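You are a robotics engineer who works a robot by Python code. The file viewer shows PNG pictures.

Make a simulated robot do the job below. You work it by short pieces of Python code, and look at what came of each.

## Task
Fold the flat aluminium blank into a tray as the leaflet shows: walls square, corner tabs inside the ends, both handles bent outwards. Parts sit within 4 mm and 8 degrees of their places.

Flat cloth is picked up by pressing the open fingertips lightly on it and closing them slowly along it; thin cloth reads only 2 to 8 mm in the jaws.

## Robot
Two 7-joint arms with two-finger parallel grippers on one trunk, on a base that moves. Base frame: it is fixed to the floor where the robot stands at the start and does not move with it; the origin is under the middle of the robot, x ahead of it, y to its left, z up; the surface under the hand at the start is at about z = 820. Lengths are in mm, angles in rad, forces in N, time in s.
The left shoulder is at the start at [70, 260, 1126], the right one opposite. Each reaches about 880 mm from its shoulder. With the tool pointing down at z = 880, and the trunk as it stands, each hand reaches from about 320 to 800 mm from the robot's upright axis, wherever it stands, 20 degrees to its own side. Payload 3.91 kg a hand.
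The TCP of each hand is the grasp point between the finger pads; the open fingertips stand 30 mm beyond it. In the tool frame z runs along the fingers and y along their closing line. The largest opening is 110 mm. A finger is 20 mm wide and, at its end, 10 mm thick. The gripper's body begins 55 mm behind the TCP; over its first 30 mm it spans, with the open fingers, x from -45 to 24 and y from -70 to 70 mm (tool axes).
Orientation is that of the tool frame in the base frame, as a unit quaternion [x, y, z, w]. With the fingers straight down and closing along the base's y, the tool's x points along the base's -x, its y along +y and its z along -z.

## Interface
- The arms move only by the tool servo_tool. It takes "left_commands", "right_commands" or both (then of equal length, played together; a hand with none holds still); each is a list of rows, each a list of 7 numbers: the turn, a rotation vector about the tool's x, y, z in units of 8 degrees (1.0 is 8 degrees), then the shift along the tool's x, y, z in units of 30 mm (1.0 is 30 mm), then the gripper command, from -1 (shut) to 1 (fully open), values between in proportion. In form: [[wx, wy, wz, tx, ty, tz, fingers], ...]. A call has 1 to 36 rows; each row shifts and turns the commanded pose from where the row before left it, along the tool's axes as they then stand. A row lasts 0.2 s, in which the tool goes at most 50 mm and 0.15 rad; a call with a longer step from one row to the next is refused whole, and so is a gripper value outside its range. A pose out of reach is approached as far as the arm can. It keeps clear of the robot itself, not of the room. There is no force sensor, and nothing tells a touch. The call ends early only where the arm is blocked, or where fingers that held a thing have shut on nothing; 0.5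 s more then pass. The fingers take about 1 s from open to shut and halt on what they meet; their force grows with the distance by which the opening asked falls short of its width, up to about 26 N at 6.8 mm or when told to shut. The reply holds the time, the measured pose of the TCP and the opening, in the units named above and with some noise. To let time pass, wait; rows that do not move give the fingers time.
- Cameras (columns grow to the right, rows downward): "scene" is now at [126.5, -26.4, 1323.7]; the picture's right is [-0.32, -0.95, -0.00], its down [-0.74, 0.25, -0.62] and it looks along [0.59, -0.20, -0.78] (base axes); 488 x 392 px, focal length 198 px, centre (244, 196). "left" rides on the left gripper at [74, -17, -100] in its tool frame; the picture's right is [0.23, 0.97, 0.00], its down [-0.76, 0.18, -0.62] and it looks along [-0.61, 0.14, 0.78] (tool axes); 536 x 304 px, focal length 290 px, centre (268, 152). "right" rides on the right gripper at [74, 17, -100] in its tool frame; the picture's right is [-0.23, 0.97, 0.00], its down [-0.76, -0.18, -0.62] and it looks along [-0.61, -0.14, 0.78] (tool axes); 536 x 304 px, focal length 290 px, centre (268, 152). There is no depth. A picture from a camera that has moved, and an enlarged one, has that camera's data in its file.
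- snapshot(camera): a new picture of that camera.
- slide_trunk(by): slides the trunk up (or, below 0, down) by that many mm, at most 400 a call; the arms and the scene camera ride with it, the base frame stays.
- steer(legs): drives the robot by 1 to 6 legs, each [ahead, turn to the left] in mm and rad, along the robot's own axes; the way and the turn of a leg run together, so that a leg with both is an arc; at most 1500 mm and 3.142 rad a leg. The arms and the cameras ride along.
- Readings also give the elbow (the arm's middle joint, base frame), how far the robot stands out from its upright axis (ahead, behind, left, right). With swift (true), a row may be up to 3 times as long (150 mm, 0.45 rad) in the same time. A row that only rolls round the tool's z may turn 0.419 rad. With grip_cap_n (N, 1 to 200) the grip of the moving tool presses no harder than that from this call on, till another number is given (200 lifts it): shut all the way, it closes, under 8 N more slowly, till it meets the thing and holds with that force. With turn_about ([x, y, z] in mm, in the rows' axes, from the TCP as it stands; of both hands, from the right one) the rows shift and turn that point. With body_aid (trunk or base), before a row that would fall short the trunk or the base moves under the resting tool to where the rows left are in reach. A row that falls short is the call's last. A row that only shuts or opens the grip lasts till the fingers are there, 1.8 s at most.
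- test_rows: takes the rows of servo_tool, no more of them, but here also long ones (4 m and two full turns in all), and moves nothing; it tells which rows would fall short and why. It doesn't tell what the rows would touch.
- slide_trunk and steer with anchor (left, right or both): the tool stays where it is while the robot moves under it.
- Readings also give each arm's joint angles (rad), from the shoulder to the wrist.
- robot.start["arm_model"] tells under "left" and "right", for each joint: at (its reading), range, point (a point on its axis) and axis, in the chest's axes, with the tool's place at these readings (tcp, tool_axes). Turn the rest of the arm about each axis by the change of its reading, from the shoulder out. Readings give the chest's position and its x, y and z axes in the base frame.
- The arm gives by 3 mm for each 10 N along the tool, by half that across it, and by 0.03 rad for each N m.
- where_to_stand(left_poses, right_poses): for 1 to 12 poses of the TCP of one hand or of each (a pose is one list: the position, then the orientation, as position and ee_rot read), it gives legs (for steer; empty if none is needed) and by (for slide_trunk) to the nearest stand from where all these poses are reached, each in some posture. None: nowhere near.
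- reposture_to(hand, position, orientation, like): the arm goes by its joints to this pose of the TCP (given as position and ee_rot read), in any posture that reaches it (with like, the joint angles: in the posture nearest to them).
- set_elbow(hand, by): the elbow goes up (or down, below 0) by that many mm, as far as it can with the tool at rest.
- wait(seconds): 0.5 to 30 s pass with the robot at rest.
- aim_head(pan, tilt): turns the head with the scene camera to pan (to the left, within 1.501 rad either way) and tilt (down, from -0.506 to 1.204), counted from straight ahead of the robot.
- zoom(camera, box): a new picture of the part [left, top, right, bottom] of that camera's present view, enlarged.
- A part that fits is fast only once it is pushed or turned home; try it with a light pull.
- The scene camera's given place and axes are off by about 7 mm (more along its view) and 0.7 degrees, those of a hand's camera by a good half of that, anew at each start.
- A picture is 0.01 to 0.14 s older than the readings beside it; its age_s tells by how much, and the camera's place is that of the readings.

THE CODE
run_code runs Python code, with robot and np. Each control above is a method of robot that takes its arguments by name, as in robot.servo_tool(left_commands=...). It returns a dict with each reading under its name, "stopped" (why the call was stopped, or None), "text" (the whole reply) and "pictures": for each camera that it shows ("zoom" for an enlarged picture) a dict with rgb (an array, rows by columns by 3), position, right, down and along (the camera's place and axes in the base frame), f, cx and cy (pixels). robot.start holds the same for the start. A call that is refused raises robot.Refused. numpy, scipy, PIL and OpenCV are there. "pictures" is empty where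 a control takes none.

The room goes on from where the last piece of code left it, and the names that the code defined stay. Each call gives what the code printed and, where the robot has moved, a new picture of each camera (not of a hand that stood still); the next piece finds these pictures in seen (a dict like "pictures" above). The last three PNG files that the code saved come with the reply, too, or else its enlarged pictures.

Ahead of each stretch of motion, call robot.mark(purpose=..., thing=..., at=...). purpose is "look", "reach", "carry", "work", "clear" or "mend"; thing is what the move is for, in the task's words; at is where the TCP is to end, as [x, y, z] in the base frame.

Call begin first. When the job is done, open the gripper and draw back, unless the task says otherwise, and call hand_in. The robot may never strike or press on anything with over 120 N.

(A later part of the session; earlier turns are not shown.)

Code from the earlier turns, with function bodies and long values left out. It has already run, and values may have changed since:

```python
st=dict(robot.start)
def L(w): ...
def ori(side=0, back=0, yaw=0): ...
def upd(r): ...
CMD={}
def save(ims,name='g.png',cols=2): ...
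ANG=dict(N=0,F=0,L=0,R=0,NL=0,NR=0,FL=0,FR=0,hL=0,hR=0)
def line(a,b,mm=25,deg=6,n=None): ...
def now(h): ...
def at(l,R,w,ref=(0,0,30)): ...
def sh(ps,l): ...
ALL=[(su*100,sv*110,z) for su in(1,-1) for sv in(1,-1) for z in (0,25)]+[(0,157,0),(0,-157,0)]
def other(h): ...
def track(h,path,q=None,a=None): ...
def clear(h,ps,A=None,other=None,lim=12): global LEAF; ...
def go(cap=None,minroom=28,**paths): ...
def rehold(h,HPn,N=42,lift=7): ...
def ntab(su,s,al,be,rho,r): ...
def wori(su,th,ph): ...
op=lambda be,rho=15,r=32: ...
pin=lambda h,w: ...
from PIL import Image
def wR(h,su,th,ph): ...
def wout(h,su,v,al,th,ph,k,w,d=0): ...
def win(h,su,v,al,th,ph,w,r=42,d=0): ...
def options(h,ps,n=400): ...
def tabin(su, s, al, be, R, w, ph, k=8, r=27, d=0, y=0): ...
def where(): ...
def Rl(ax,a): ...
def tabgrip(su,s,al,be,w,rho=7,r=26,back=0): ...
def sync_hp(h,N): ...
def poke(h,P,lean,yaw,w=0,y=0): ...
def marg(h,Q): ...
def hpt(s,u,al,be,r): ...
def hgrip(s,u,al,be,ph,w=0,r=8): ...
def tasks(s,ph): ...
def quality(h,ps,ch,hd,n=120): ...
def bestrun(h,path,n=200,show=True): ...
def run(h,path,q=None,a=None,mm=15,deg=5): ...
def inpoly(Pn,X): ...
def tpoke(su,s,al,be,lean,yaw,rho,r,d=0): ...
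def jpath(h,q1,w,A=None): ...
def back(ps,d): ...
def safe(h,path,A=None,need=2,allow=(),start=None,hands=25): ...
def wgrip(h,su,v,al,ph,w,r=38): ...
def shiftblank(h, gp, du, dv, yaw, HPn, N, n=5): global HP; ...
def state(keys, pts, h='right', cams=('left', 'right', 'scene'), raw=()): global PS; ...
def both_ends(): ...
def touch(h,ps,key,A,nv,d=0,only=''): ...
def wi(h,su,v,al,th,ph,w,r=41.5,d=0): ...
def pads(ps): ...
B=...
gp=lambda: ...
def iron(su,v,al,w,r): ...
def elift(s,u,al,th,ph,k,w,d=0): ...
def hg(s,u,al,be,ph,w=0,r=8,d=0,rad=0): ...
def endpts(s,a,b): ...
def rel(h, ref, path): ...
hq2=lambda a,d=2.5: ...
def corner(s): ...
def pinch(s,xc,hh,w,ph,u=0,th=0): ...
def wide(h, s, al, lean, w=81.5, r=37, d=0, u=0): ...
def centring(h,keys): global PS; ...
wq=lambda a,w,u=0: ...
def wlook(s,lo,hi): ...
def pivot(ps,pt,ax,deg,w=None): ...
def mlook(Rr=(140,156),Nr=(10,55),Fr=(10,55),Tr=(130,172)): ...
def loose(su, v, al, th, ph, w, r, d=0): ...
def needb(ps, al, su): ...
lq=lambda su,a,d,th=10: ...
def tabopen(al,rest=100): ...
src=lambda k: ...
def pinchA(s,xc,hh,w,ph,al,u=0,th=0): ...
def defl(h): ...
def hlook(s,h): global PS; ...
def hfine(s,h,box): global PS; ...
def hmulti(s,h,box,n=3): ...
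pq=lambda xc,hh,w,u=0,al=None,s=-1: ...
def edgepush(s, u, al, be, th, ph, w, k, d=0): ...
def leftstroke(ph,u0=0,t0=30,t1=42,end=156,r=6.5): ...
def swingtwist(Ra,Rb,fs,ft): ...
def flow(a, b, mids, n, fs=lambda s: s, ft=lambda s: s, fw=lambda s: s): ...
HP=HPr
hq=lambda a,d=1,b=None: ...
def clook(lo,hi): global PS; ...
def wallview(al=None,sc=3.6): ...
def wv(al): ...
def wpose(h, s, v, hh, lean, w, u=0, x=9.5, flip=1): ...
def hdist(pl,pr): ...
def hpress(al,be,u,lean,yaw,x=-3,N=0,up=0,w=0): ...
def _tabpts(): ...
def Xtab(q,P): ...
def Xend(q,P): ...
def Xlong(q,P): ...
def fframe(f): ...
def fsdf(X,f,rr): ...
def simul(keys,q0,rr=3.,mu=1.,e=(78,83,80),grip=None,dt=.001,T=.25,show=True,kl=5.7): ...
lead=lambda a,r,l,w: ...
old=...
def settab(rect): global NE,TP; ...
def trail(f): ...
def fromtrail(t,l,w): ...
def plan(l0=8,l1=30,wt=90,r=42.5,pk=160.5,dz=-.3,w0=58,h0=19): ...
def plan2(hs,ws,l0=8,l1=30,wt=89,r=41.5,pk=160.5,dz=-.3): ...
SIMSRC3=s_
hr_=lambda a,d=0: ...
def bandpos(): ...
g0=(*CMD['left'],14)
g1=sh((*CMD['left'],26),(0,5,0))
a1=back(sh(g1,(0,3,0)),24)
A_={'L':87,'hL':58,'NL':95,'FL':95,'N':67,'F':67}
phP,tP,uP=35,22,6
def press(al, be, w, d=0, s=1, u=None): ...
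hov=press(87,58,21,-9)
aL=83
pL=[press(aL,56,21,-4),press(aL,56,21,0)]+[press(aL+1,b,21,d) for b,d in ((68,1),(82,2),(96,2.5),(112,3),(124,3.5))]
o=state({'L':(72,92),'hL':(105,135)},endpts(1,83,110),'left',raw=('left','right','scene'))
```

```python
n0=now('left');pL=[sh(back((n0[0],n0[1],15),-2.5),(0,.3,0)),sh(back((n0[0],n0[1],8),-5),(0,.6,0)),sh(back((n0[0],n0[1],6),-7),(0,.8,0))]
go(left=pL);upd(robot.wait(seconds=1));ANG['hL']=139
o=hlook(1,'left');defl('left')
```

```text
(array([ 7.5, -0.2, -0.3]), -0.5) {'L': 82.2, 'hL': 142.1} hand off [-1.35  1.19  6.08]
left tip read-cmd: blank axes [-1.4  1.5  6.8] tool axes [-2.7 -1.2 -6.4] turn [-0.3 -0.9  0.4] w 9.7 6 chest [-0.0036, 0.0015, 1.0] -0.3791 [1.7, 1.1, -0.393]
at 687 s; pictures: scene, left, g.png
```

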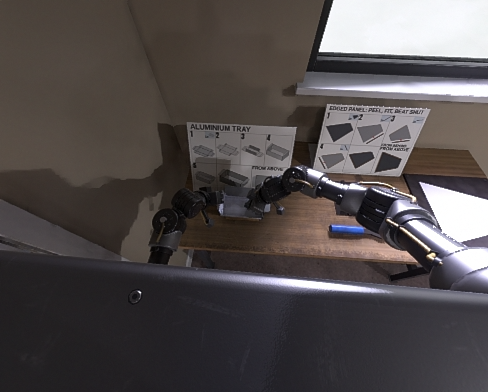

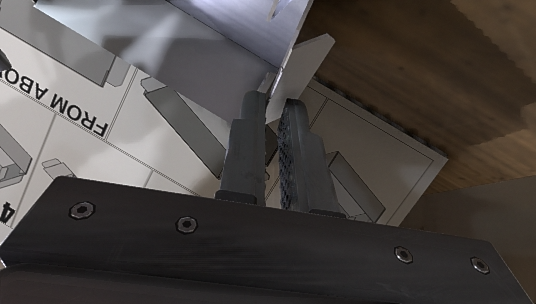

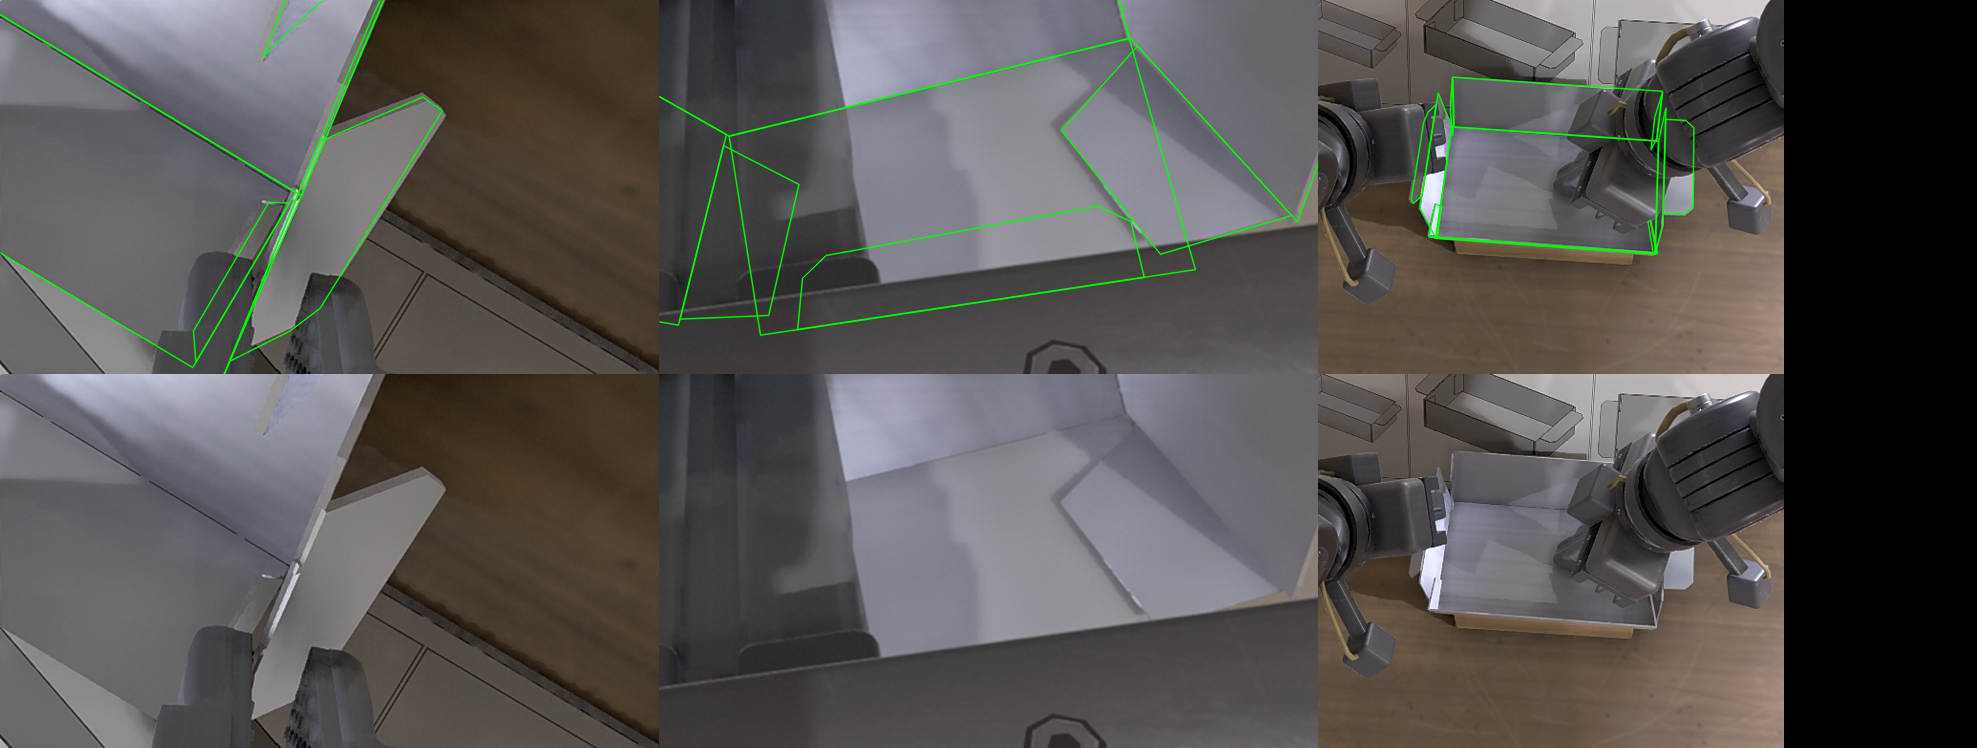

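```python
upd(robot.wait(seconds=7));o=hlook(1,'left');defl('left')
n0=now('left');go(left=[back((n0[0],n0[1],0),1.5),back((n0[0],n0[1],0),3.5)]);defl('left')
go(left=[(*CMD['left'],50)]);upd(robot.wait(seconds=2));defl('left')
o=state({'L':(78,92),'hL':(74,96)},endpts(1,84,85),'left',raw=('left','right','scene'));o=hlook(1,'left')
hmulti(1,'left',[110,0,440,187])
```

```text
(array([ 7.2, -0.6, -0.3]), -0.7) {'L': 82.0, 'hL': 141.6} hand off [-1.33  1.04  6.12]
left tip read-cmd: blank axes [-1.9  1.3  6.9] tool axes [-2.3 -1.4 -6.7] turn [-0.3 -0.9  0.4] w 9.7 6 chest [-0.0035, 0.0013, 1.0] -0.3791 [1.7, 1.1, -0.393]
left tip read-cmd: blank axes [0.7 1.5 6.1] tool axes [-4.1 -0.9 -4.7] turn [-0.9 -1.   0.3] w 6.5 0 chest [-0.0027, 0.0013, 1.0] -0.3791 [1.7, 1.1, -0.393]
left tip read-cmd: blank axes [-1.2 -0.4  0.3] tool axes [ 1.  -0.4 -0.8] turn [-0.4 -0.1  0.2] w 49.9 50 chest [-0.0024, 0.0003, 1.0] -0.3792 [1.7, 1.1, -0.393]
scan L [(83.0, 0.507), (80.0, 0.498), (91.0, 0.326)]
scan hL [(82.0, 0.352), (89.0, 0.258)]
(array([ 7.8,  0.5, -0.3]), -0.9) {'L': 81.6, 'hL': 88.1} hand off [-1.18 -0.76 -0.89] t None
(array([ 8. ,  0.5, -0.3]), -0.8) {'L': 81.6, 'hL': 87.9} hand off [-1.38 -0.75 -0.67]
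[[81.3, 87.6], [81.6, 87.5], [81.6, 87.4]] t 697.8
at 698 s; pictures: scene, left, g.png
```

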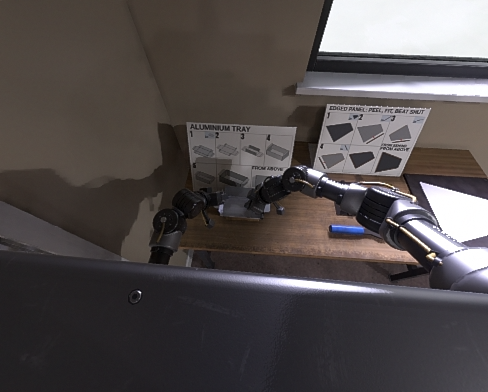

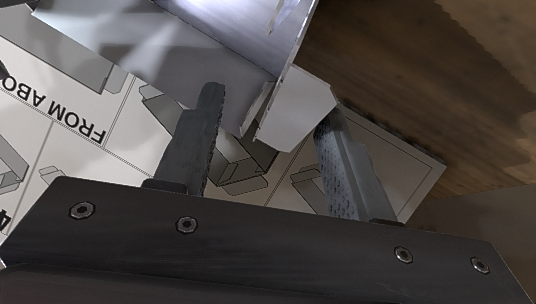

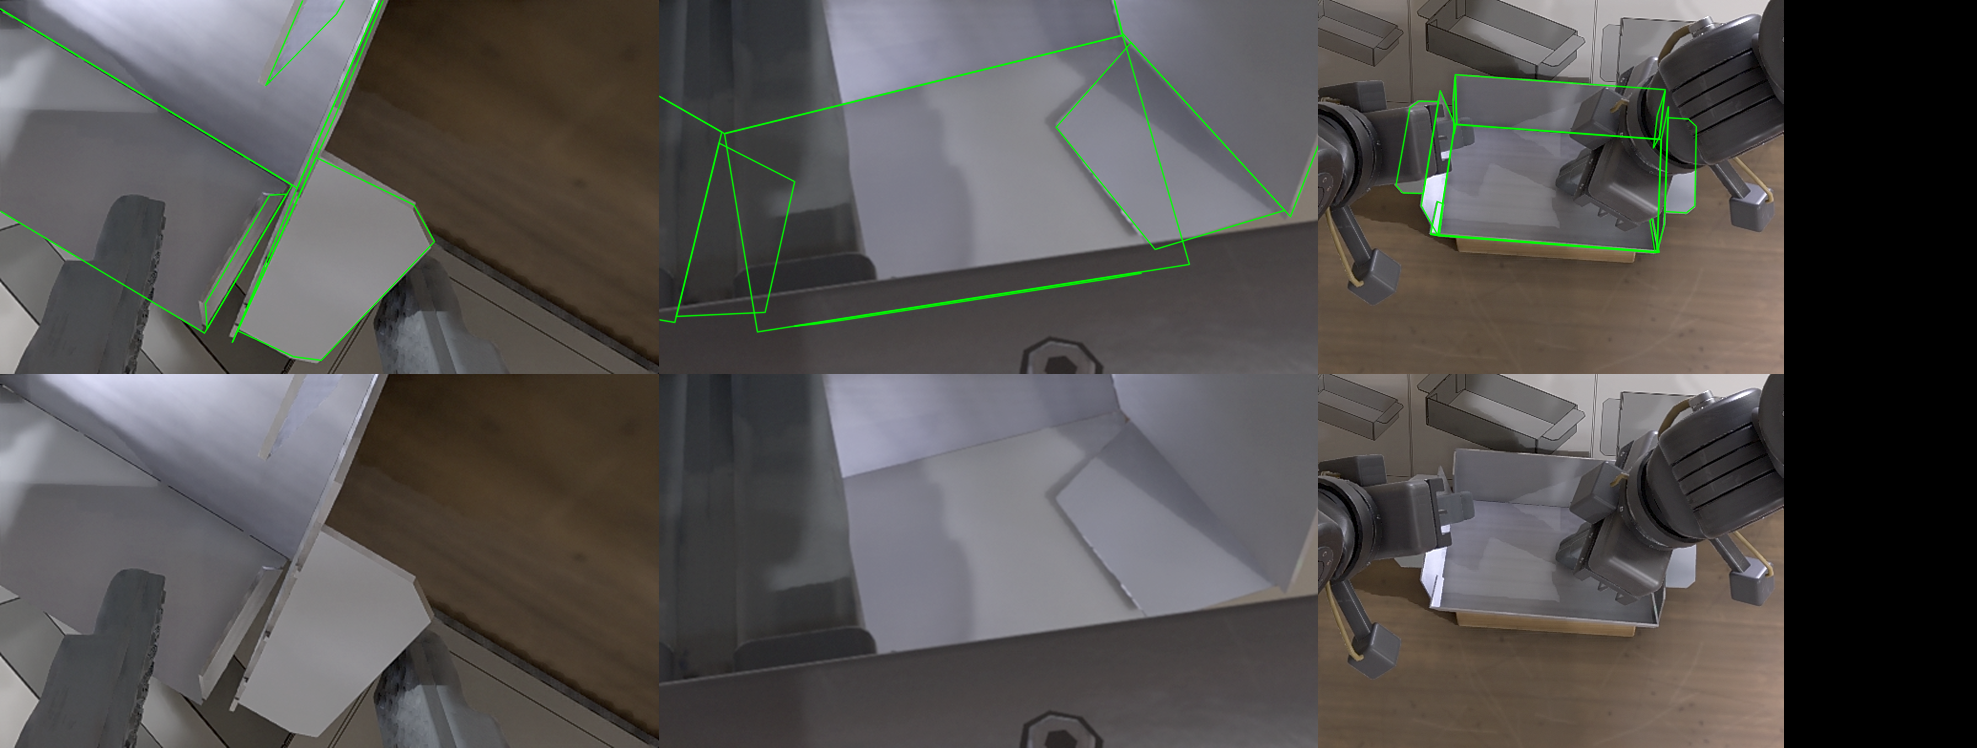

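```python
CMD['left']=(CMD['left'][0]+B@(o*[0,.8,.5]),CMD['left'][1]);hL=87
ep=lambda a,d,k:edgepush(1,6,a,hL,tP,phP,46,k,d)
pL=[ep(82,-3,11),ep(82,0,12),ep(87,.3,12.6),ep(92,.6,13.2),ep(96,1,13.8),ep(99,1,14)]
print([pads(p) for p in [now('left')]+pL[:2]],run('left',pL));print(clear('left',pL[-1],{'L':99},other('left')))
robot.mark(purpose='work',thing='left end wall: set it square',at=pL[-1][0].tolist())
go(left=pL);upd(robot.wait(seconds=2));defl('left')
o=state({'L':(92,104),'hL':(82,100)},endpts(1,98,88),'left');im0=np.array(Image.open('g.png'))[:375]
pL=rel('left',ep(99,1,14),[ep(a,d,14) for a,d in ((96,.6),(93,.3),(90.5,0),(88,0),(85.5,0),(83,0),(81,-1),(80,-4))])
go(left=pL);upd(robot.wait(seconds=1.5))
o=state({'L':(78,94),'hL':(78,96)},endpts(1,86,86),'left');o=hlook(1,'left');hmulti(1,'left',[110,0,440,187]);save([im0,np.array(Image.open('g.png'))],'g.png',1)
```

```text
[[[6.9, 113.6, 27.6], [6.8, 67.2, 46.3]], [[4.5, 110.2, 34.3], [4.5, 67.5, 51.6]], [[5.1, 106.9, 33.6], [5.1, 64.2, 50.8]]] (0.35, 67.0, array([-0.02, -0.05, -0.11,  1.79, -0.44, -1.07,  0.68]))
{'tip+1:L': 10.9, 'tip+1:hL': -0.7, 'fin+1:hL': 4.7}
left tip read-cmd: blank axes [-2.1 -0.9  0.2] tool axes [ 1.8 -0.9 -1. ] turn [-0.3 -0.1  0.4] w 46.3 46 chest [-0.0024, 0.0005, 1.0] -0.3791 [1.7, 1.1, -0.393]
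scan L [(103.0, 0.337), (98.0, 0.238), (95.0, 0.193)]
scan hL [(90.0, 0.104), (88.0, 0.102), (83.0, 0.093)]
(array([ 8.4, -1. , -0.3]), 0.7) {'L': 97.0, 'hL': 73.0} hand off [-1.54 -0.49 -1.18] t None
scan L [(81.0, 0.444), (91.0, 0.336)]
scan hL [(83.0, 0.226), (79.0, 0.212), (87.0, 0.208)]
(array([ 8.8,  0.1, -0.3]), -0.9) {'L': 83.0, 'hL': 77.4} hand off [-0.6  -0.61 -0.1 ] t None
(array([ 8.7, -0. , -0.3]), -0.9) {'L': 82.9, 'hL': 75.6} hand off [-0.5  -0.59 -0.04]
[[83.1, 75.7], [83.0, 76.4], [83.1, 76.6]] t 705.0
at 705 s; pictures: scene, left, g.png
```

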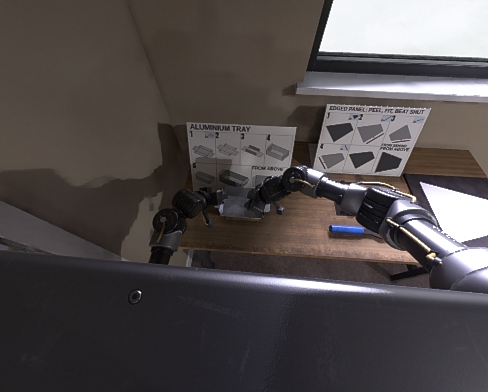

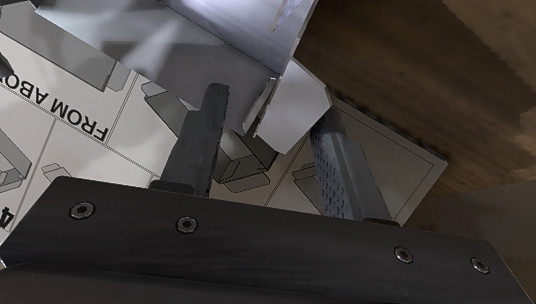

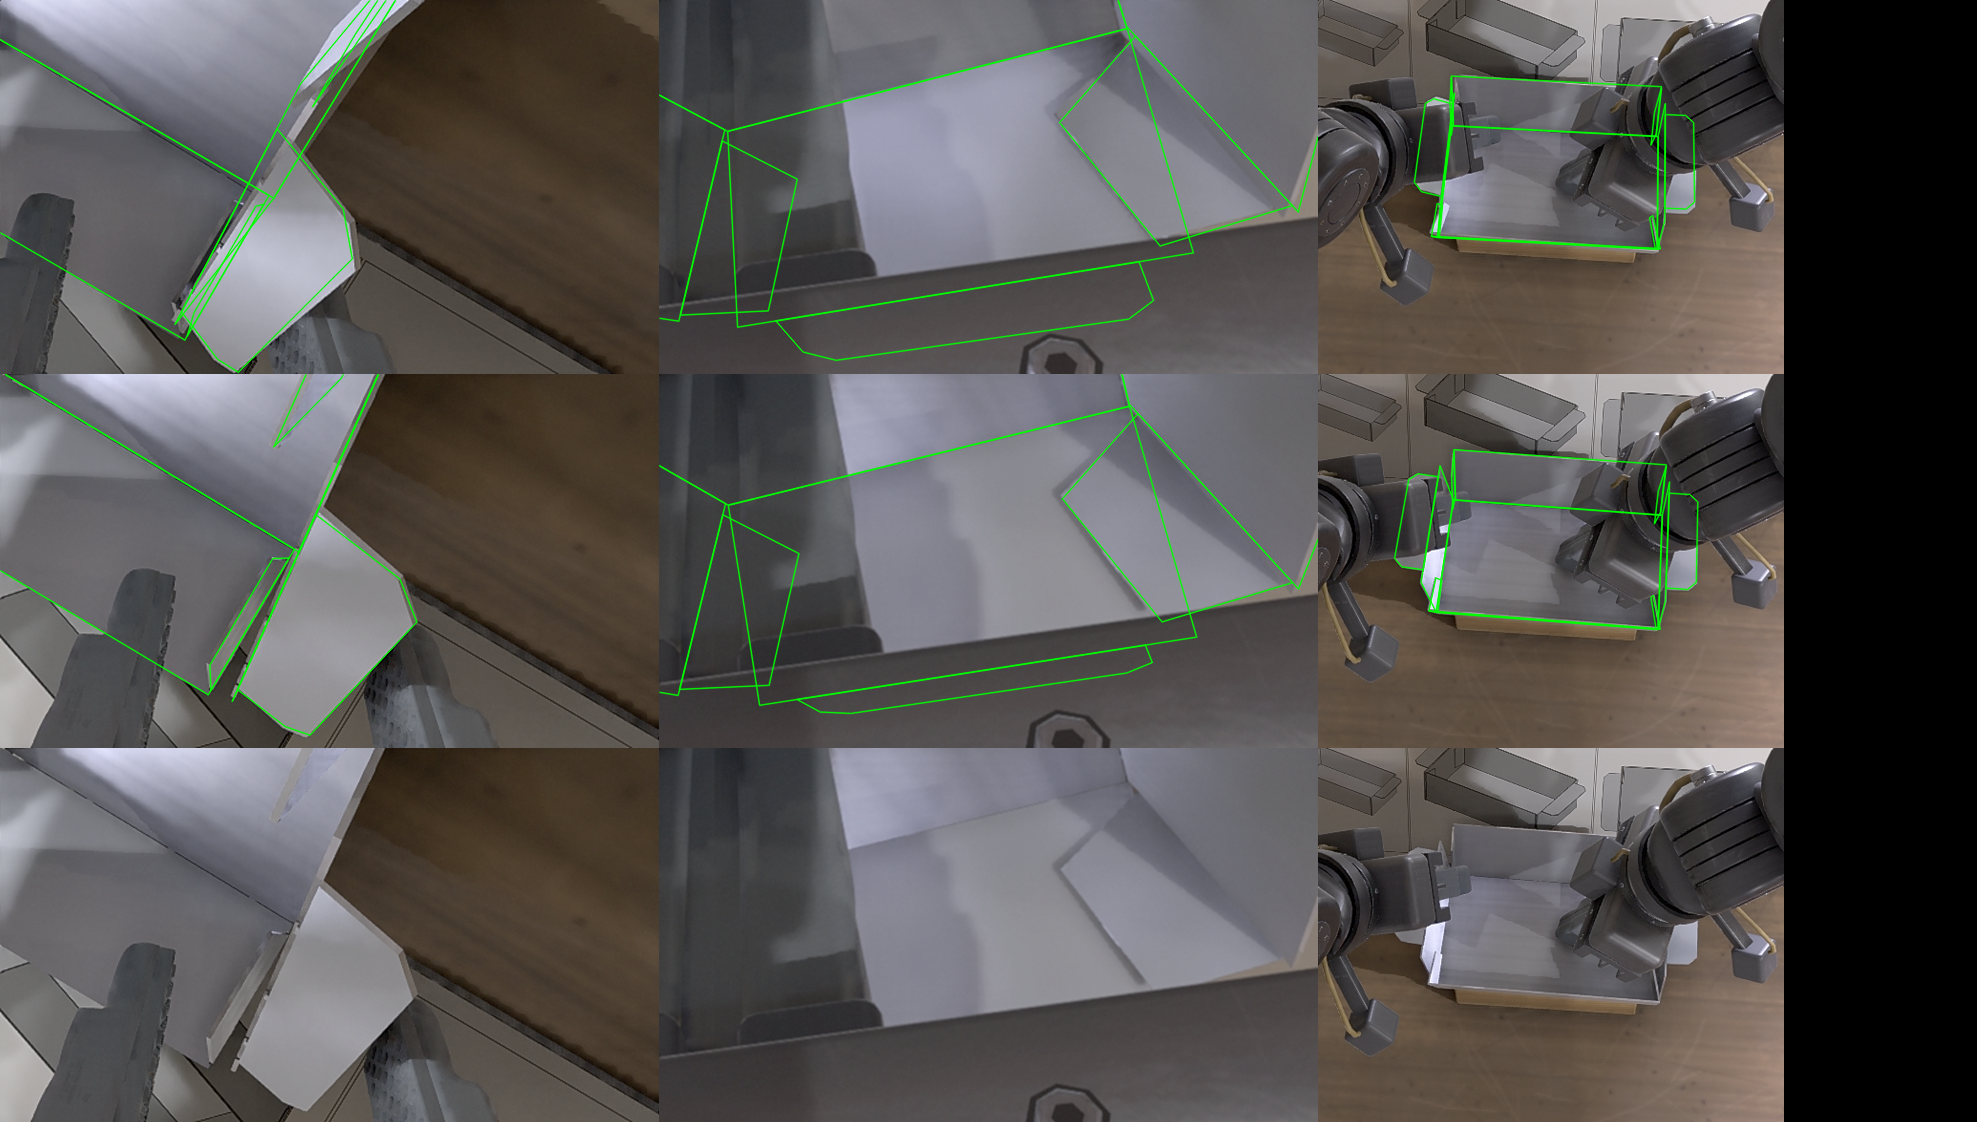

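```python
print(st['left_joint angles'])
fp=lambda f,u=0:wpose('left',1,f[0],f[1],f[2],f[3],u,x=-9.5)
def wplan(l_s=10,l0=0,l1=27,wt=89,r=42,pk=165,dz=.3):
    f=lead(pk,r,l0,wt);t=trail(f)
    return [lead(a,r_,l_s+(l0-l_s)*k,w) for a,r_,k,w in ((83,38,0,81.5),(100,39,0,81.5),(116,40,.2,81.5),(132,41,.5,81.5),(146,r,.8,81.5),(152,r,1,wt-3),(158,r,1,wt))]+[f,f]+[fromtrail(t+[0,dz*k/4],l0+(l1-l0)*k/4,wt) for k in (1,2,3,4)]+[fromtrail(t+[0,dz+.7],l1,wt),fromtrail(t+[0,dz+.7],l1,81.5),lead(140,41,l1-3,81.5),lead(120,40,l1-10,81.5),lead(95,38,l_s,81.5)]
pl=wplan();path=[back(fp(lead(70,38,10,88)),40),fp(lead(70,38,10,88))]+[fp(f) for f in pl]
q0=bestrun('left',path,n=600);Q=track('left',path[1:],q0,path[0]);print(np.c_[Q.round(2),marg('left',Q)])
options('left',path[0]);options('left',path[1])
```

```text
[-0.03, -0.033, -0.051, 1.785, -0.51, -1.045, 0.695]
margin 0.05 room 91.0 from [ 0.34 -0.02 -0.36  1.59  0.77 -1.95 -1.94] to [ 0.3  -0.11 -0.3   1.48  0.7  -1.8  -1.94]
end q [ 0.3  -0.11 -0.3   1.48  0.7  -1.8  -1.94] elbow [-292.  171.  216.] room [109. 112. 117. 119. 122. 122. 122. 122. 122. 122. 122. 122. 122. 122. 122. 122. 122. 122. 116.]
[[ 0.31 -0.09 -0.29  1.48  0.77 -1.81 -2.02  0.19]
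 [ 0.31 -0.1  -0.31  1.48  0.78 -1.81 -2.    0.19]
 [ 0.32 -0.11 -0.33  1.47  0.78 -1.81 -1.98  0.2 ]
 [ 0.33 -0.11 -0.4   1.45  0.79 -1.8  -1.93  0.21]
 [ 0.35 -0.1  -0.48  1.41  0.8  -1.78 -1.87  0.22]
 [ 0.37 -0.1  -0.55  1.36  0.8  -1.76 -1.82  0.24]
 [ 0.38 -0.09 -0.59  1.33  0.81 -1.76 -1.78  0.25]
 [ 0.38 -0.1  -0.58  1.32  0.81 -1.74 -1.79  0.27]
 [ 0.37 -0.12 -0.57  1.3   0.8  -1.72 -1.79  0.29]
 [ 0.37 -0.12 -0.57  1.3   0.8  -1.72 -1.79  0.29]
 [ 0.33 -0.16 -0.39  1.35  0.76 -1.7  -1.91  0.24]
 [ 0.3  -0.23 -0.21  1.38  0.72 -1.69 -2.02  0.17]
 [ 0.3  -0.3  -0.02  1.39  0.67 -1.69 -2.14  0.11]
 [ 0.31 -0.36  0.17  1.38  0.63 -1.71 -2.25  0.05]
 [ 0.31 -0.36  0.17  1.38  0.63 -1.71 -2.25  0.05]
 [ 0.31 -0.36  0.17  1.38  0.63 -1.71 -2.25  0.05]
 [ 0.3  -0.31  0.08  1.42  0.65 -1.73 -2.2   0.09]
 [ 0.29 -0.21 -0.13  1.46  0.68 -1.77 -2.06  0.19]
 [ 0.3  -0.11 -0.3   1.48  0.7  -1.8  -1.94  0.2 ]]
    [ 0.3  -0.29  0.25  1.62 -0.53 -1.93 -1.23] 0.08 [-295.  121.  225.] 122.0
    [ 0.3  -0.08 -0.22  1.62  0.48 -1.92 -1.78] 0.08 [-293.  186.  213.] 102.0
    [ 1.02  0.45 -1.34  1.48 -1.35 -0.38  0.89] 0.12 [-127.  361.  386.] -31.0
    [ 1.14  0.46 -1.57  1.52 -1.2  -0.27  0.97] 0.27 [-111.  364.  419.] -34.0
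    [ 0.43 -0.33  0.56  1.34 -1.38 -1.9  -0.61] 0.07 [-259.  117.  244.] 122.0
    [ 0.27 -0.14 -0.13  1.52  0.35 -1.79 -1.74] 0.22 [-305.  166.  211.] 115.0
    [ 0.86  0.38 -1.13  1.34 -1.38 -0.53  0.71] 0.09 [-150.  339.  339.] -9.0
    [ 1.06  0.42 -1.54  1.4  -1.15 -0.31  0.86] 0.32 [-120.  349.  390.] -19.0
at 705 s; pictures: none, as the robot has not moved
```

```python
s_=SIMSRC3.replace("            Mw=M[2]\n","            Mw=M[2];M[0]-=60*max(q[0]-60.3,0)*float(np.clip((q[2]-135)/12,0,1))\n").replace("hw=49.4","hw=49.2");exec(s_);settab(0)
V2=[(rr,mu) for rr in (1,3) for mu in (.8,1.5)]
S_=lambda pl,rr,mu,q0=(67,94,83),**k:(lambda r_:'%.0f%s'%(r_[0],r_[2][0]))(simul(pl,q0,rr=rr,mu=mu,dt=.0005,show=False,e=(78,83,72),**k))
print('old',[S_(old,rr,mu,(68,94,85)) for rr,mu in V2],[S_(old,rr,mu,(68,94,85),kl=4) for rr,mu in V2])
for nm,kw in (('base',{}),('l1=22',dict(l1=22)),('r40',dict(r=40,l1=24)),('r38',dict(r=38,l1=24)),('l0=5',dict(l0=5,l1=24)),('l0=-4',dict(l0=-4,l1=24))):
    for wt in (86,89,92): print(nm,wt,[S_(wplan(wt=wt,**kw),rr,mu) for rr,mu in V2],[S_(wplan(wt=wt,**kw),1,1.5,kl=4)])
print(simul(wplan(l1=24,r=41),(67,94,83),rr=1,mu=1.5,dt=.0005,e=(78,83,72)))
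```

```text
old ['58i', '58i', '59i', '59i'] ['55i', '54i', '56i', '56i']
base 86 ['61i', '61i', '61i', '60i'] ['56i']
base 89 ['59i', '60i', '61i', '60i'] ['58i']
base 92 ['55i', '55i', '57i', '58i'] ['53i']
l1=22 86 ['61i', '61i', '61i', '61i'] ['58i']
l1=22 89 ['59i', '60i', '61i', '60i'] ['58i']
l1=22 92 ['55i', '55i', '57i', '58i'] ['53i']
r40 86 ['61i', '61i', '61i', '60i'] ['56i']
r40 89 ['59i', '59i', '60i', '60i'] ['57i']
r40 92 ['54i', '54i', '56i', '57i'] ['52i']
r38 86 ['61i', '60i', '61i', '60i'] ['56i']
r38 89 ['58i', '58i', '60i', '60i'] ['56i']
r38 92 ['53i', '54i', '56i', '56i'] ['51i']
l0=5 86 ['61i', '61i', '61i', '61i'] ['58i']
l0=5 89 ['57i', '58i', '59i', '60i'] ['55i']
l0=5 92 ['52i', '52i', '55o', '55i'] ['50i']
l0=-4 86 ['61i', '61i', '61i', '60i'] ['56i']
l0=-4 89 ['60i', '60i', '61i', '60i'] ['56i']
l0=-4 92 ['56i', '57i', '58i', '59i'] ['55i']
[78.  37.8 10.  81.5] N 68.2 tab 111.9 wall 99.2 {'fe': 12, 'te': 9} F [-21.  33.] Mw -424 corner [33.2 73.8 16.7]
[67.2 35.5  8.  81.5] N 67.3 tab 140.0 wall 115.2 {'ft': 1, 'fe': 12, 'root': 13, 'te': 7} F [-41.  21.] Mw 134 corner [39.7 64.5 14.4]
[57.2 30.2  5.  81.5] N 63.5 tab 154.3 wall 130.9 {'fe': 13, 'root': 55} F [-36.  10.] Mw 26 corner [45.1 61.3 12.8]
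[50.5 22.8  2.  81.5] N 61.0 tab 164.1 wall 145.2 {'fe': 10, 'root': 25} F [-29.  -5.] Mw 117 corner [48.9 59.9 11.2]
[48.2 19.1  0.  86. ] N 61.0 tab 167.1 wall 151.2 {'fe': 9, 'root': 13, 'te': 1} F [-11. -14.] Mw 78 corner [50.  59.6 10.6]
[46.3 15.3  0.  89. ] N 61.0 tab 171.2 wall 157.4 {'ft': 8, 'fe': 5} F [-19. -36.] Mw 77 corner [51.5 59.3  9.8]
[44.7 10.5  0.  89. ] N 60.1 tab 175.2 wall 164.5 {'ft': 18, 'fe': 5} F [-25. -71.] Mw 81 corner [53.  59.1  9. ]
[44.7 10.5  0.  89. ] N 60.0 tab 175.2 wall 164.5 {'ft': 18, 'fe': 5} F [-25. -69.] Mw 49 corner [53.1 59.1  9. ]
[44.8 12.6  6.  89. ] N 59.7 tab 174.7 wall 161.8 {'ft': 15, 'fe': 3} F [-30. -40.] Mw -62 corner [52.9 59.1  9.1]
[45.1 14.6 12.  89. ] N 59.6 tab 174.2 wall 159.1 {'ft': 13, 'fe': 4} F [-28. -18.] Mw -61 corner [52.7 59.1  9.2]
[45.6 16.6 18.  89. ] N 59.4 tab 173.9 wall 156.4 {'ft': 13, 'fe': 3} F [-20.  -9.] Mw -62 corner [52.7 59.1  9.2]
[46.3 18.6 24.  89. ] N 59.4 tab 173.8 wall 153.6 {'ft': 13, 'fe': 4} F [-22.  -4.] Mw -61 corner [52.6 59.1  9.2]
[46.3 19.3 24.  89. ] N 59.4 tab 173.1 wall 152.8 {'ft': 10, 'fe': 3} F [-20.  15.] Mw -53 corner [52.4 59.2  9.4]
[46.3 19.3 24.  81.5] N 59.9 tab 166.7 wall 152.7 {'fe': 4, 'root': 7, 'te': 3} F [-4. -8.] Mw -49 corner [50.1 59.6 10.7]
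[53.1 26.1 21.  81.5] N 59.9 tab 159.8 wall 139.6 {'fe': 2, 'root': 21} F [ 1. -8.] Mw -112 corner [47.8 60.4 12. ]
[64.7 34.2 14.  81.5] N 59.9 tab 138.6 wall 119.7 {'fe': 1, 'root': 6, 'te': 1} F [-4.  1.] Mw -138 corner [41.3 64.9 15.8]
[81.5 37.2 10.  81.5] N 63.6 tab 113.9 wall 101.5 {'te': 0} F [0. 0.] Mw -95 corner [35.  73.  17.9]
(np.float64(59.4), array([ 63.6, 113.9, 101.5]), 'inside')
at 705 s; pictures: none, as the robot has not moved
```

```python
old2=[lead(a,r_,17,w) for a,r_,w in ((85,37,81.5),(100,37,81.5),(116,36,81.5),(132,35,81.5),(148,34,81.5),(152,34,85.5),(158,34,85.5),(165.5,34,85.5),(165.5,34,85.5),(158,34,85.5),(151,34,85.5),(146,34,85.5))]
V3=[(rr,mu,kl) for rr in (1,4) for mu in (1.5,3) for kl in (5.7,3.5)]
print(V3);print('old',[S_(old2,rr,mu,(68,94,85),kl=kl) for rr,mu,kl in V3])
def wplan2(l0=-3,l1=24,wt=88,r=39,pk=165,vt=62.3,ht=11.4):
    f=lead(pk,r,l0,wt);t=trail(f);t1=np.array([vt,ht])
    return [lead(a,r_,10+(l0-10)*k,w) for a,r_,k,w in ((83,37,0,81.5),(100,37,0,81.5),(116,37,.2,81.5),(132,37,.5,81.5),(146,37,.8,81.5),(152,r-1.5,1,wt-3),(158,r-1,1,wt))]+[f,f]+[fromtrail(t+(t1-t)*k/4,l0+(l1-l0)*k/4,wt) for k in (1,2,3,4)]+[fromtrail(t1,l1,81.5),lead(140,41,l1-3,81.5),lead(120,40,l1-10,81.5),lead(95,38,10,81.5)]
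print(np.round([trail(f) for f in wplan2()[7:14]],1).tolist())
for wt in (85.5,88,90.5): print(wt,[S_(wplan2(wt=wt),rr,mu,kl=kl) for rr,mu,kl in V3])
print(simul(wplan2(),(67,94,83),rr=4,mu=3,kl=3.5,dt=.0005,e=(78,83,72)))
print(hdist(fp(wplan2()[7]),other('left')),clear('left',fp(wplan2()[7]),{'L':165,'hL':76,'NL':173,'FL':173,'N':60,'F':60},lim=15))
```

```text
[(1, 1.5, 5.7), (1, 1.5, 3.5), (1, 3, 5.7), (1, 3, 3.5), (4, 1.5, 5.7), (4, 1.5, 3.5), (4, 3, 5.7), (4, 3, 3.5)]
old ['56i', '50i', '36o', '36o', '60i', '55i', '60i', '38o']
[[65.6, 11.0], [65.6, 11.0], [64.8, 11.1], [63.9, 11.2], [63.1, 11.3], [62.3, 11.4], [62.3, 11.4]]
85.5 ['61i', '57i', '61i', '57i', '61i', '57i', '61i', '57i']
88 ['60i', '57i', '61i', '57i', '61i', '57i', '61i', '57i']
90.5 ['57i', '55i', '58i', '55i', '60i', '57i', '61i', '57i']
[78.4 35.8 10.  81.5] N 68.3 tab 112.6 wall 99.6 {'fe': 14, 'te': 9} F [-31.  12.] Mw 117 corner [33.3 73.5 16.7]
[68.5 32.8  7.4 81.5] N 64.6 tab 136.6 wall 115.0 {'fe': 11, 'root': 2, 'te': 7} F [-28.   7.] Mw 115 corner [39.4 65.4 15.3]
[59.9 27.2  3.5 81.5] N 58.8 tab 149.4 wall 130.4 {'fe': 13, 'root': 47} F [-30.  -5.] Mw 123 corner [44.7 62.3 14.1]
[53.8 20.5 -0.4 81.5] N 56.8 tab 160.8 wall 144.4 {'fe': 13, 'root': 22} F [-26. -10.] Mw 115 corner [48.8 60.3 11.9]
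[51.3 17.5 -3.  85. ] N 56.8 tab 164.4 wall 151.0 {'fe': 4, 'root': 11, 'te': 2} F [-16. -11.] Mw 75 corner [50.  59.9 11.2]
[49.1 14.1 -3.  88. ] N 56.7 tab 165.2 wall 157.1 {'ft': 6, 'fe': 6} F [-36. -33.] Mw 77 corner [50.2 59.8 11. ]
[46.6 10.  -3.  88. ] N 58.3 tab 171.5 wall 164.1 {'ft': 7, 'fe': 7} F [-53. -42.] Mw 84 corner [52.1 59.3  9.7]
[46.6 10.  -3.  88. ] N 58.3 tab 171.5 wall 164.1 {'ft': 7, 'fe': 7} F [-51. -39.] Mw 49 corner [52.1 59.3  9.7]
[45.8 12.4  3.8 88. ] N 58.3 tab 170.7 wall 161.4 {'ft': 5, 'fe': 5} F [-46.  -2.] Mw -79 corner [51.8 59.3  9.8]
[45.3 14.7 10.5 88. ] N 58.3 tab 169.9 wall 158.8 {'ft': 6, 'fe': 4} F [-52.  12.] Mw -58 corner [51.5 59.4 10. ]
[45.  16.9 17.2 88. ] N 58.3 tab 169.2 wall 156.3 {'ft': 6, 'fe': 3} F [-49.  16.] Mw -59 corner [51.3 59.4 10.2]
[44.9 19.1 24.  88. ] N 58.3 tab 168.8 wall 153.7 {'ft': 8, 'fe': 3} F [-61.  22.] Mw -58 corner [51.1 59.4 10.2]
[44.9 19.1 24.  81.5] N 58.5 tab 166.1 wall 153.7 {'fe': 4, 'te': 8} F [ -7. -12.] Mw 51 corner [50.2 59.7 10.8]
[53.1 26.1 21.  81.5] N 58.4 tab 158.5 wall 139.4 {'fe': 2, 'root': 19} F [  7. -13.] Mw -118 corner [47.7 60.6 12.4]
[64.7 34.2 14.  81.5] N 58.4 tab 136.8 wall 119.3 {'fe': 1, 'root': 1, 'te': 1} F [-2. -2.] Mw -140 corner [41.3 65.4 16.3]
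[81.5 37.2 10.  81.5] N 62.5 tab 112.3 wall 101.0 {'te': 0} F [0. 0.] Mw -95 corner [35.1 73.6 18.3]
(np.float64(56.7), array([ 62.5, 112.3, 101. ]), 'inside')
{'bump|bump': 18, 'bump|body': 35, 'wrist|bump': 35, 'wrist|wrist': 35, 'bump|wrist': 38} {'tip+1:base': 10.0, 'tip+1:F': 0.9, 'tip+1:FL': -0.7, 'tip+1:L': -0.2, 'tip+1:hL': 10.0, 'fin+1:F': 10.6, 'fin+1:FL': 8.0, 'fin+1:hL': 13.0, 'tip-1:base': 10.0, 'tip-1:N': 0.9, 'tip-1:NL': -0.7, 'tip-1:L': -0.2, 'tip-1:hL': 10.0, 'fin-1:N': 10.6, 'fin-1:NL': 8.0, 'fin-1:hL': 13.0}
at 705 s; pictures: none, as the robot has not moved
```

```python
import inspect, time
print(ANG, HP)
print(where())
```

```text
{'N': 66.53801697370837, 'F': 68.41730139408027, 'L': 83.08843664939909, 'R': 88.94114085904542, 'NL': 93.97345905243205, 'NR': 104.11039025488849, 'FL': 94.07506686964766, 'FR': 102.95418327162264, 'hL': 76.62667847500737, 'hR': 87.77440530131179} {'s': -1, 'uv': (0, -22), 'lean': 28, 'yaw': 75, 'w': 0}
(array([ 8.6, -0. , -0.3]), -0.9)
at 705 s; pictures: none, as the robot has not moved
```

```python
o=state({'L':(78,90),'hL':(68,88),'N':(60,75),'F':(60,75)},ALL,'left',raw=('left','right','scene'))
```

```text
scan L [(83.0, 0.742)]
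scan hL [(79.0, 0.744), (69.0, 0.64)]
scan N [(66.0, 0.602), (68.0, 0.545)]
scan F [(66.0, 0.735), (71.0, 0.574)]
(array([ 7.9, -0.9, -0.3]), -0.8) {'L': 83.2, 'hL': 75.1, 'N': 67.7, 'F': 67.5} hand off [-0.33 -1.77 -0.24] t None
at 705 s; pictures: g.png
```

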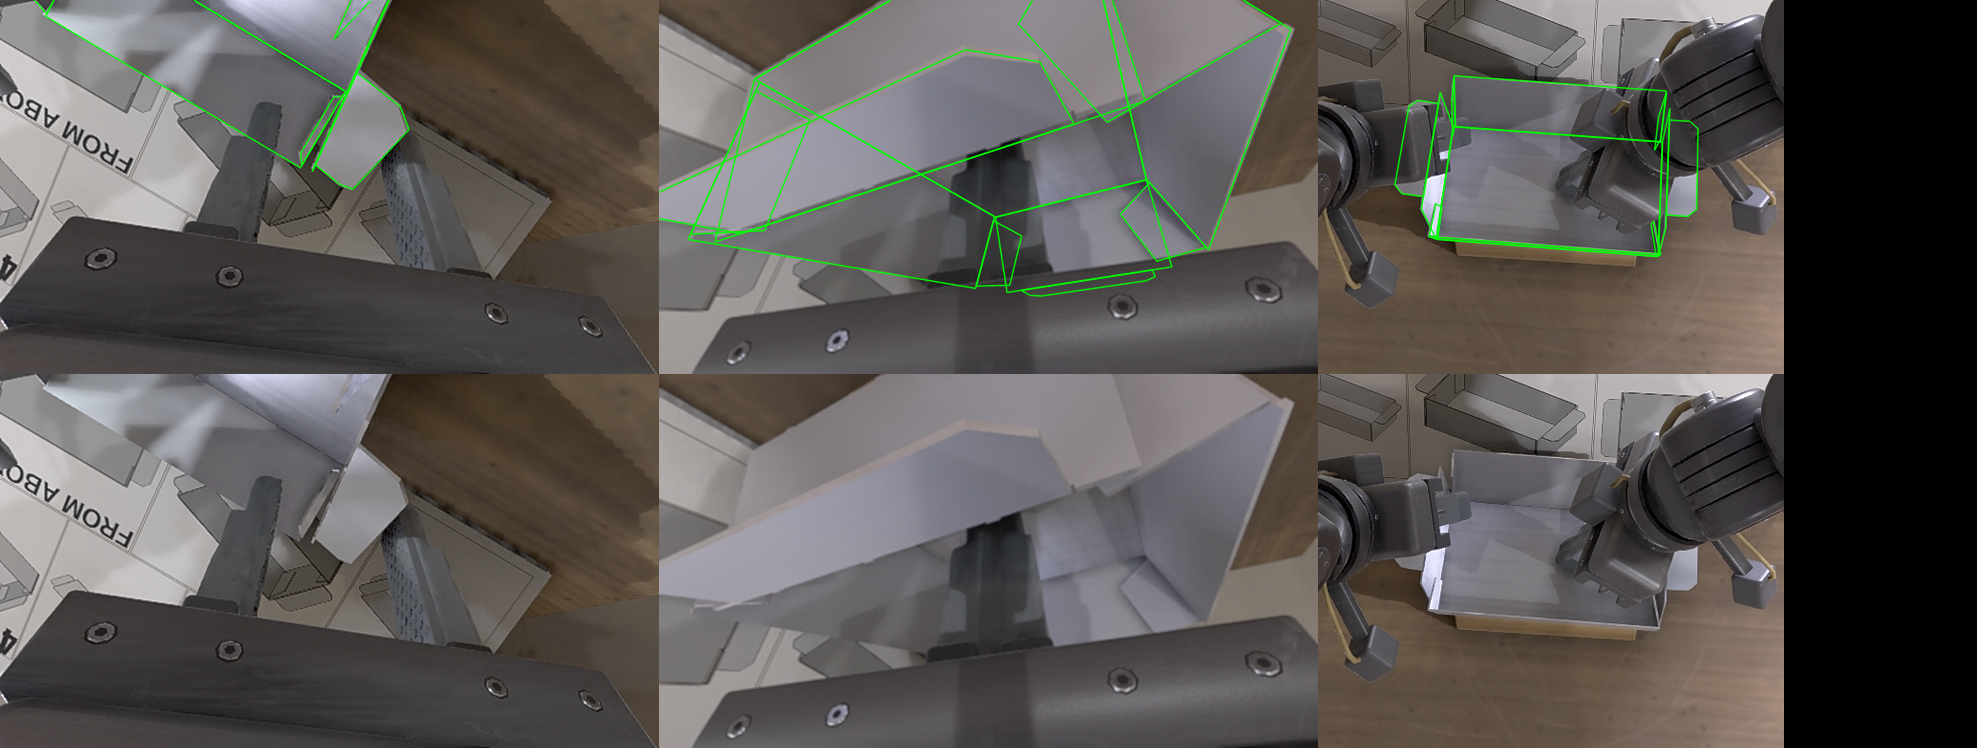

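```python
import linecache
ks=[k for k in linecache.cache if 'code' in k and '<' in k or k.startswith('code')]
print(SIMSRC3)
pl=wplan2()
for i in (4,5,6,7,9): print(i,np.round(pl[i],1),hdist(fp(pl[i]),other('left')))
for l0 in (0,2): print(l0,hdist(fp(wplan2(l0=l0)[7]),other('left')))
print(pads(now('left')))
```

```text
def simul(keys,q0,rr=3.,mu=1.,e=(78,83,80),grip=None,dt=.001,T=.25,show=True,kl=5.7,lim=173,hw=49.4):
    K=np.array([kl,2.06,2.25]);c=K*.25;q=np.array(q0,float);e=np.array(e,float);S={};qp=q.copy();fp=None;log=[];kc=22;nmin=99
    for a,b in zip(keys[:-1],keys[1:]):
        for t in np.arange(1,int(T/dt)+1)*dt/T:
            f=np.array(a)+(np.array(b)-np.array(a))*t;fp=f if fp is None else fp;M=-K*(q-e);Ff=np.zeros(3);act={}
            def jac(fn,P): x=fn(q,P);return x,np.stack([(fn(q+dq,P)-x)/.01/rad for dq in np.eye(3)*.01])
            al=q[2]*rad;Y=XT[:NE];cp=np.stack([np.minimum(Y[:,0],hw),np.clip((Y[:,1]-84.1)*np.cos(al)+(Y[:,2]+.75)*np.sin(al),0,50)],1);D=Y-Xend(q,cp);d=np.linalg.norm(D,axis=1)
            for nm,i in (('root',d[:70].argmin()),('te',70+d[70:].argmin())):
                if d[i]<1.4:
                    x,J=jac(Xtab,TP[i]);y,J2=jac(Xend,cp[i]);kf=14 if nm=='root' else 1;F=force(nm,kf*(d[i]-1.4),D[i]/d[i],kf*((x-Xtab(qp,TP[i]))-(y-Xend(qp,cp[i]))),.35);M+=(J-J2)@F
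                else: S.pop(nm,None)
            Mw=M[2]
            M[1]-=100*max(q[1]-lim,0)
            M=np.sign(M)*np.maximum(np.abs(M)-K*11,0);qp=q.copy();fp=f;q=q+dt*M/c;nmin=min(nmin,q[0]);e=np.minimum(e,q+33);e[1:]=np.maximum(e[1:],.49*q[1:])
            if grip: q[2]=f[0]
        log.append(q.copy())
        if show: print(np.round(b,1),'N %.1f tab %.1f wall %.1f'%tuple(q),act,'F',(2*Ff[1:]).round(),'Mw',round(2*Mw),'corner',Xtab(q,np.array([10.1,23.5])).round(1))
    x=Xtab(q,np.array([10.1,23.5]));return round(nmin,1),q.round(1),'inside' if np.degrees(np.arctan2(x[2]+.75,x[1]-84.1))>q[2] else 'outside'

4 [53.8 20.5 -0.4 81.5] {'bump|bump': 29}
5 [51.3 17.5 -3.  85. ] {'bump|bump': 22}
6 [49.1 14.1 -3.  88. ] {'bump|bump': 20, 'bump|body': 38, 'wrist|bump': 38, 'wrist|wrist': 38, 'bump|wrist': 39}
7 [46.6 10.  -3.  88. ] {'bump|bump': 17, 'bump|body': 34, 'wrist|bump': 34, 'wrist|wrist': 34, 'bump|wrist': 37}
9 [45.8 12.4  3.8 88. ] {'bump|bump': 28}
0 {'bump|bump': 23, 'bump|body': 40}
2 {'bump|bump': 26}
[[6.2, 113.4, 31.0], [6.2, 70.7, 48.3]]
at 705 s; pictures: none, as the robot has not moved
```

```python
t0=time.time()
print(simul(wplan2(l0=0),(67,94,83),rr=4,mu=3,kl=3.5,dt=.0005,e=(78,83,72)))
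print(simul(wplan2(l0=0),(67,94,83),rr=1,mu=1.5,kl=5.7,dt=.0005,e=(78,83,72)))
print(time.time()-t0)
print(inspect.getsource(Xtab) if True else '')
```

```text
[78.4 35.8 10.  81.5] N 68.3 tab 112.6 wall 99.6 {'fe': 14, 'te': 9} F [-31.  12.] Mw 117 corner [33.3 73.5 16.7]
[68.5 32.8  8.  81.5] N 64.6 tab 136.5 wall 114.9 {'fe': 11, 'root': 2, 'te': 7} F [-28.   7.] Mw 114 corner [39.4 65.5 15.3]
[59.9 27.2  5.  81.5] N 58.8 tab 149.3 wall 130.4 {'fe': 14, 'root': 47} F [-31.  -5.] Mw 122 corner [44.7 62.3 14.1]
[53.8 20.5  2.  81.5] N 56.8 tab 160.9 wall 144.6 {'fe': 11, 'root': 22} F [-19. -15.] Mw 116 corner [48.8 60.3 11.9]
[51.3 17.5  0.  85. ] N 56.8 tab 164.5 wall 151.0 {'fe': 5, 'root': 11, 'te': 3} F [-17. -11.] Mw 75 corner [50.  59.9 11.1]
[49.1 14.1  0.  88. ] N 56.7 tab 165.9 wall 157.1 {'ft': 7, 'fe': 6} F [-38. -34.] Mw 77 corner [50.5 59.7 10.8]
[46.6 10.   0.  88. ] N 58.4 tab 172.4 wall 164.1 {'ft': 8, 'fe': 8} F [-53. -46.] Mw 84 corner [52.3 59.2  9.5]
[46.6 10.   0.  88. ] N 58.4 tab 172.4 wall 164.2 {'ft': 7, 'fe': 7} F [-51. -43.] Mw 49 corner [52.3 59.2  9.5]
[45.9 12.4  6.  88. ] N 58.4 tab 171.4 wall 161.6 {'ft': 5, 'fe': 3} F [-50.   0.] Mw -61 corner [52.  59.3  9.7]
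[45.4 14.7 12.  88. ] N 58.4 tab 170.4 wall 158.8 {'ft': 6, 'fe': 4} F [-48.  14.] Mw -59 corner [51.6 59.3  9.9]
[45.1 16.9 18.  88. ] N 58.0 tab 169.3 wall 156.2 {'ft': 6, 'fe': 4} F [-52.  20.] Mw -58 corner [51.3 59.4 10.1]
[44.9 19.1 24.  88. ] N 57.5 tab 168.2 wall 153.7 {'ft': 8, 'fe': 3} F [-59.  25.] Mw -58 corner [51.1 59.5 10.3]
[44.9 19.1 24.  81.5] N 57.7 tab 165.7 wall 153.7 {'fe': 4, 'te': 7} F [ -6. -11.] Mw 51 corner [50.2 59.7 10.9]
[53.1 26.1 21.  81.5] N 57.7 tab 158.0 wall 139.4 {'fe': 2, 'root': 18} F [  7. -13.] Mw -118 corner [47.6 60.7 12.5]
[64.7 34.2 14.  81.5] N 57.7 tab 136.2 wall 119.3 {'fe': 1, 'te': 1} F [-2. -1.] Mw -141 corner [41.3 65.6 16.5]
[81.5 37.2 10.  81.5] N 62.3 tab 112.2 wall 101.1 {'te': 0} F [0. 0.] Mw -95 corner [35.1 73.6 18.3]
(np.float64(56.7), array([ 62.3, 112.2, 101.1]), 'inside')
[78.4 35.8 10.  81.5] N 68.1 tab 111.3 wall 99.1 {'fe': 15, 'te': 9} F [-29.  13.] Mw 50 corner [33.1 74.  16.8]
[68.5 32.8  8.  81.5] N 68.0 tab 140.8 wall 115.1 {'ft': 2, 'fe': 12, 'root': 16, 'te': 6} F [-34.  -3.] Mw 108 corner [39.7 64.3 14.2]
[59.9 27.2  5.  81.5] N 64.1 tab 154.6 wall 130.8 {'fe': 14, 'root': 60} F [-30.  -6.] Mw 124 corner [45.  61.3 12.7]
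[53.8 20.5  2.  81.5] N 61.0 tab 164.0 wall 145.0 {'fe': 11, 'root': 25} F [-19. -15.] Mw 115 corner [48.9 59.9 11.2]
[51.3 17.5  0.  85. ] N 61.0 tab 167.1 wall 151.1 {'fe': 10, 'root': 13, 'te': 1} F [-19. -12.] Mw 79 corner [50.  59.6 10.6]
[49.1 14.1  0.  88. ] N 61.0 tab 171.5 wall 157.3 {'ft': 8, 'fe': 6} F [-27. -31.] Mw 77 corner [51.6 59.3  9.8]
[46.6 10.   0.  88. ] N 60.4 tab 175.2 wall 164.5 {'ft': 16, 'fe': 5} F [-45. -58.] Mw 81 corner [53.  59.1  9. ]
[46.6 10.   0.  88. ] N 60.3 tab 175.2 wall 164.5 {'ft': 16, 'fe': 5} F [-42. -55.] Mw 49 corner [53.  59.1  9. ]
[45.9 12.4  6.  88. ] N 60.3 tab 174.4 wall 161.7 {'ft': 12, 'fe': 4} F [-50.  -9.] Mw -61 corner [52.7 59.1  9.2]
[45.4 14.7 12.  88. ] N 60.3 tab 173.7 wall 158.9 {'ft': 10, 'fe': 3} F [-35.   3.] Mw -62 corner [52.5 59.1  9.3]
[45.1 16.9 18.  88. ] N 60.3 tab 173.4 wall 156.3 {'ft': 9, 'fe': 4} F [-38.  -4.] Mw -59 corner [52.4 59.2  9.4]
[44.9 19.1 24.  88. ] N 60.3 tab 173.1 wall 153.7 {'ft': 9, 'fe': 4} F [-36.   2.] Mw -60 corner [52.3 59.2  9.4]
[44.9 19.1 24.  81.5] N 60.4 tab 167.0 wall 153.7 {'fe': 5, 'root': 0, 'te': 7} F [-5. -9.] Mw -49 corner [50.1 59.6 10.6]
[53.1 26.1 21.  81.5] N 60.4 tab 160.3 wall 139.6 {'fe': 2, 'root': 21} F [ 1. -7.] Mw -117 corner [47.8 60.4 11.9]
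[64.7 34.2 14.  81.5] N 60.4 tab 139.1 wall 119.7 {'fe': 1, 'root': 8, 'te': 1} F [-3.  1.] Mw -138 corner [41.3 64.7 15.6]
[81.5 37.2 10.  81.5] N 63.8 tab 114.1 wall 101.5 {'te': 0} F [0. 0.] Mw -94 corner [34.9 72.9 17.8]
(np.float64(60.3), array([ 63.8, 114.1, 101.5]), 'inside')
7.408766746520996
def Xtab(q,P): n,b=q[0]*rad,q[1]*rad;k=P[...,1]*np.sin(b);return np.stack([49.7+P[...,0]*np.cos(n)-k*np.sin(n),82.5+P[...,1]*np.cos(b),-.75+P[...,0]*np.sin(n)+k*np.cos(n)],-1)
at 705 s; pictures: none, as the robot has not moved
```

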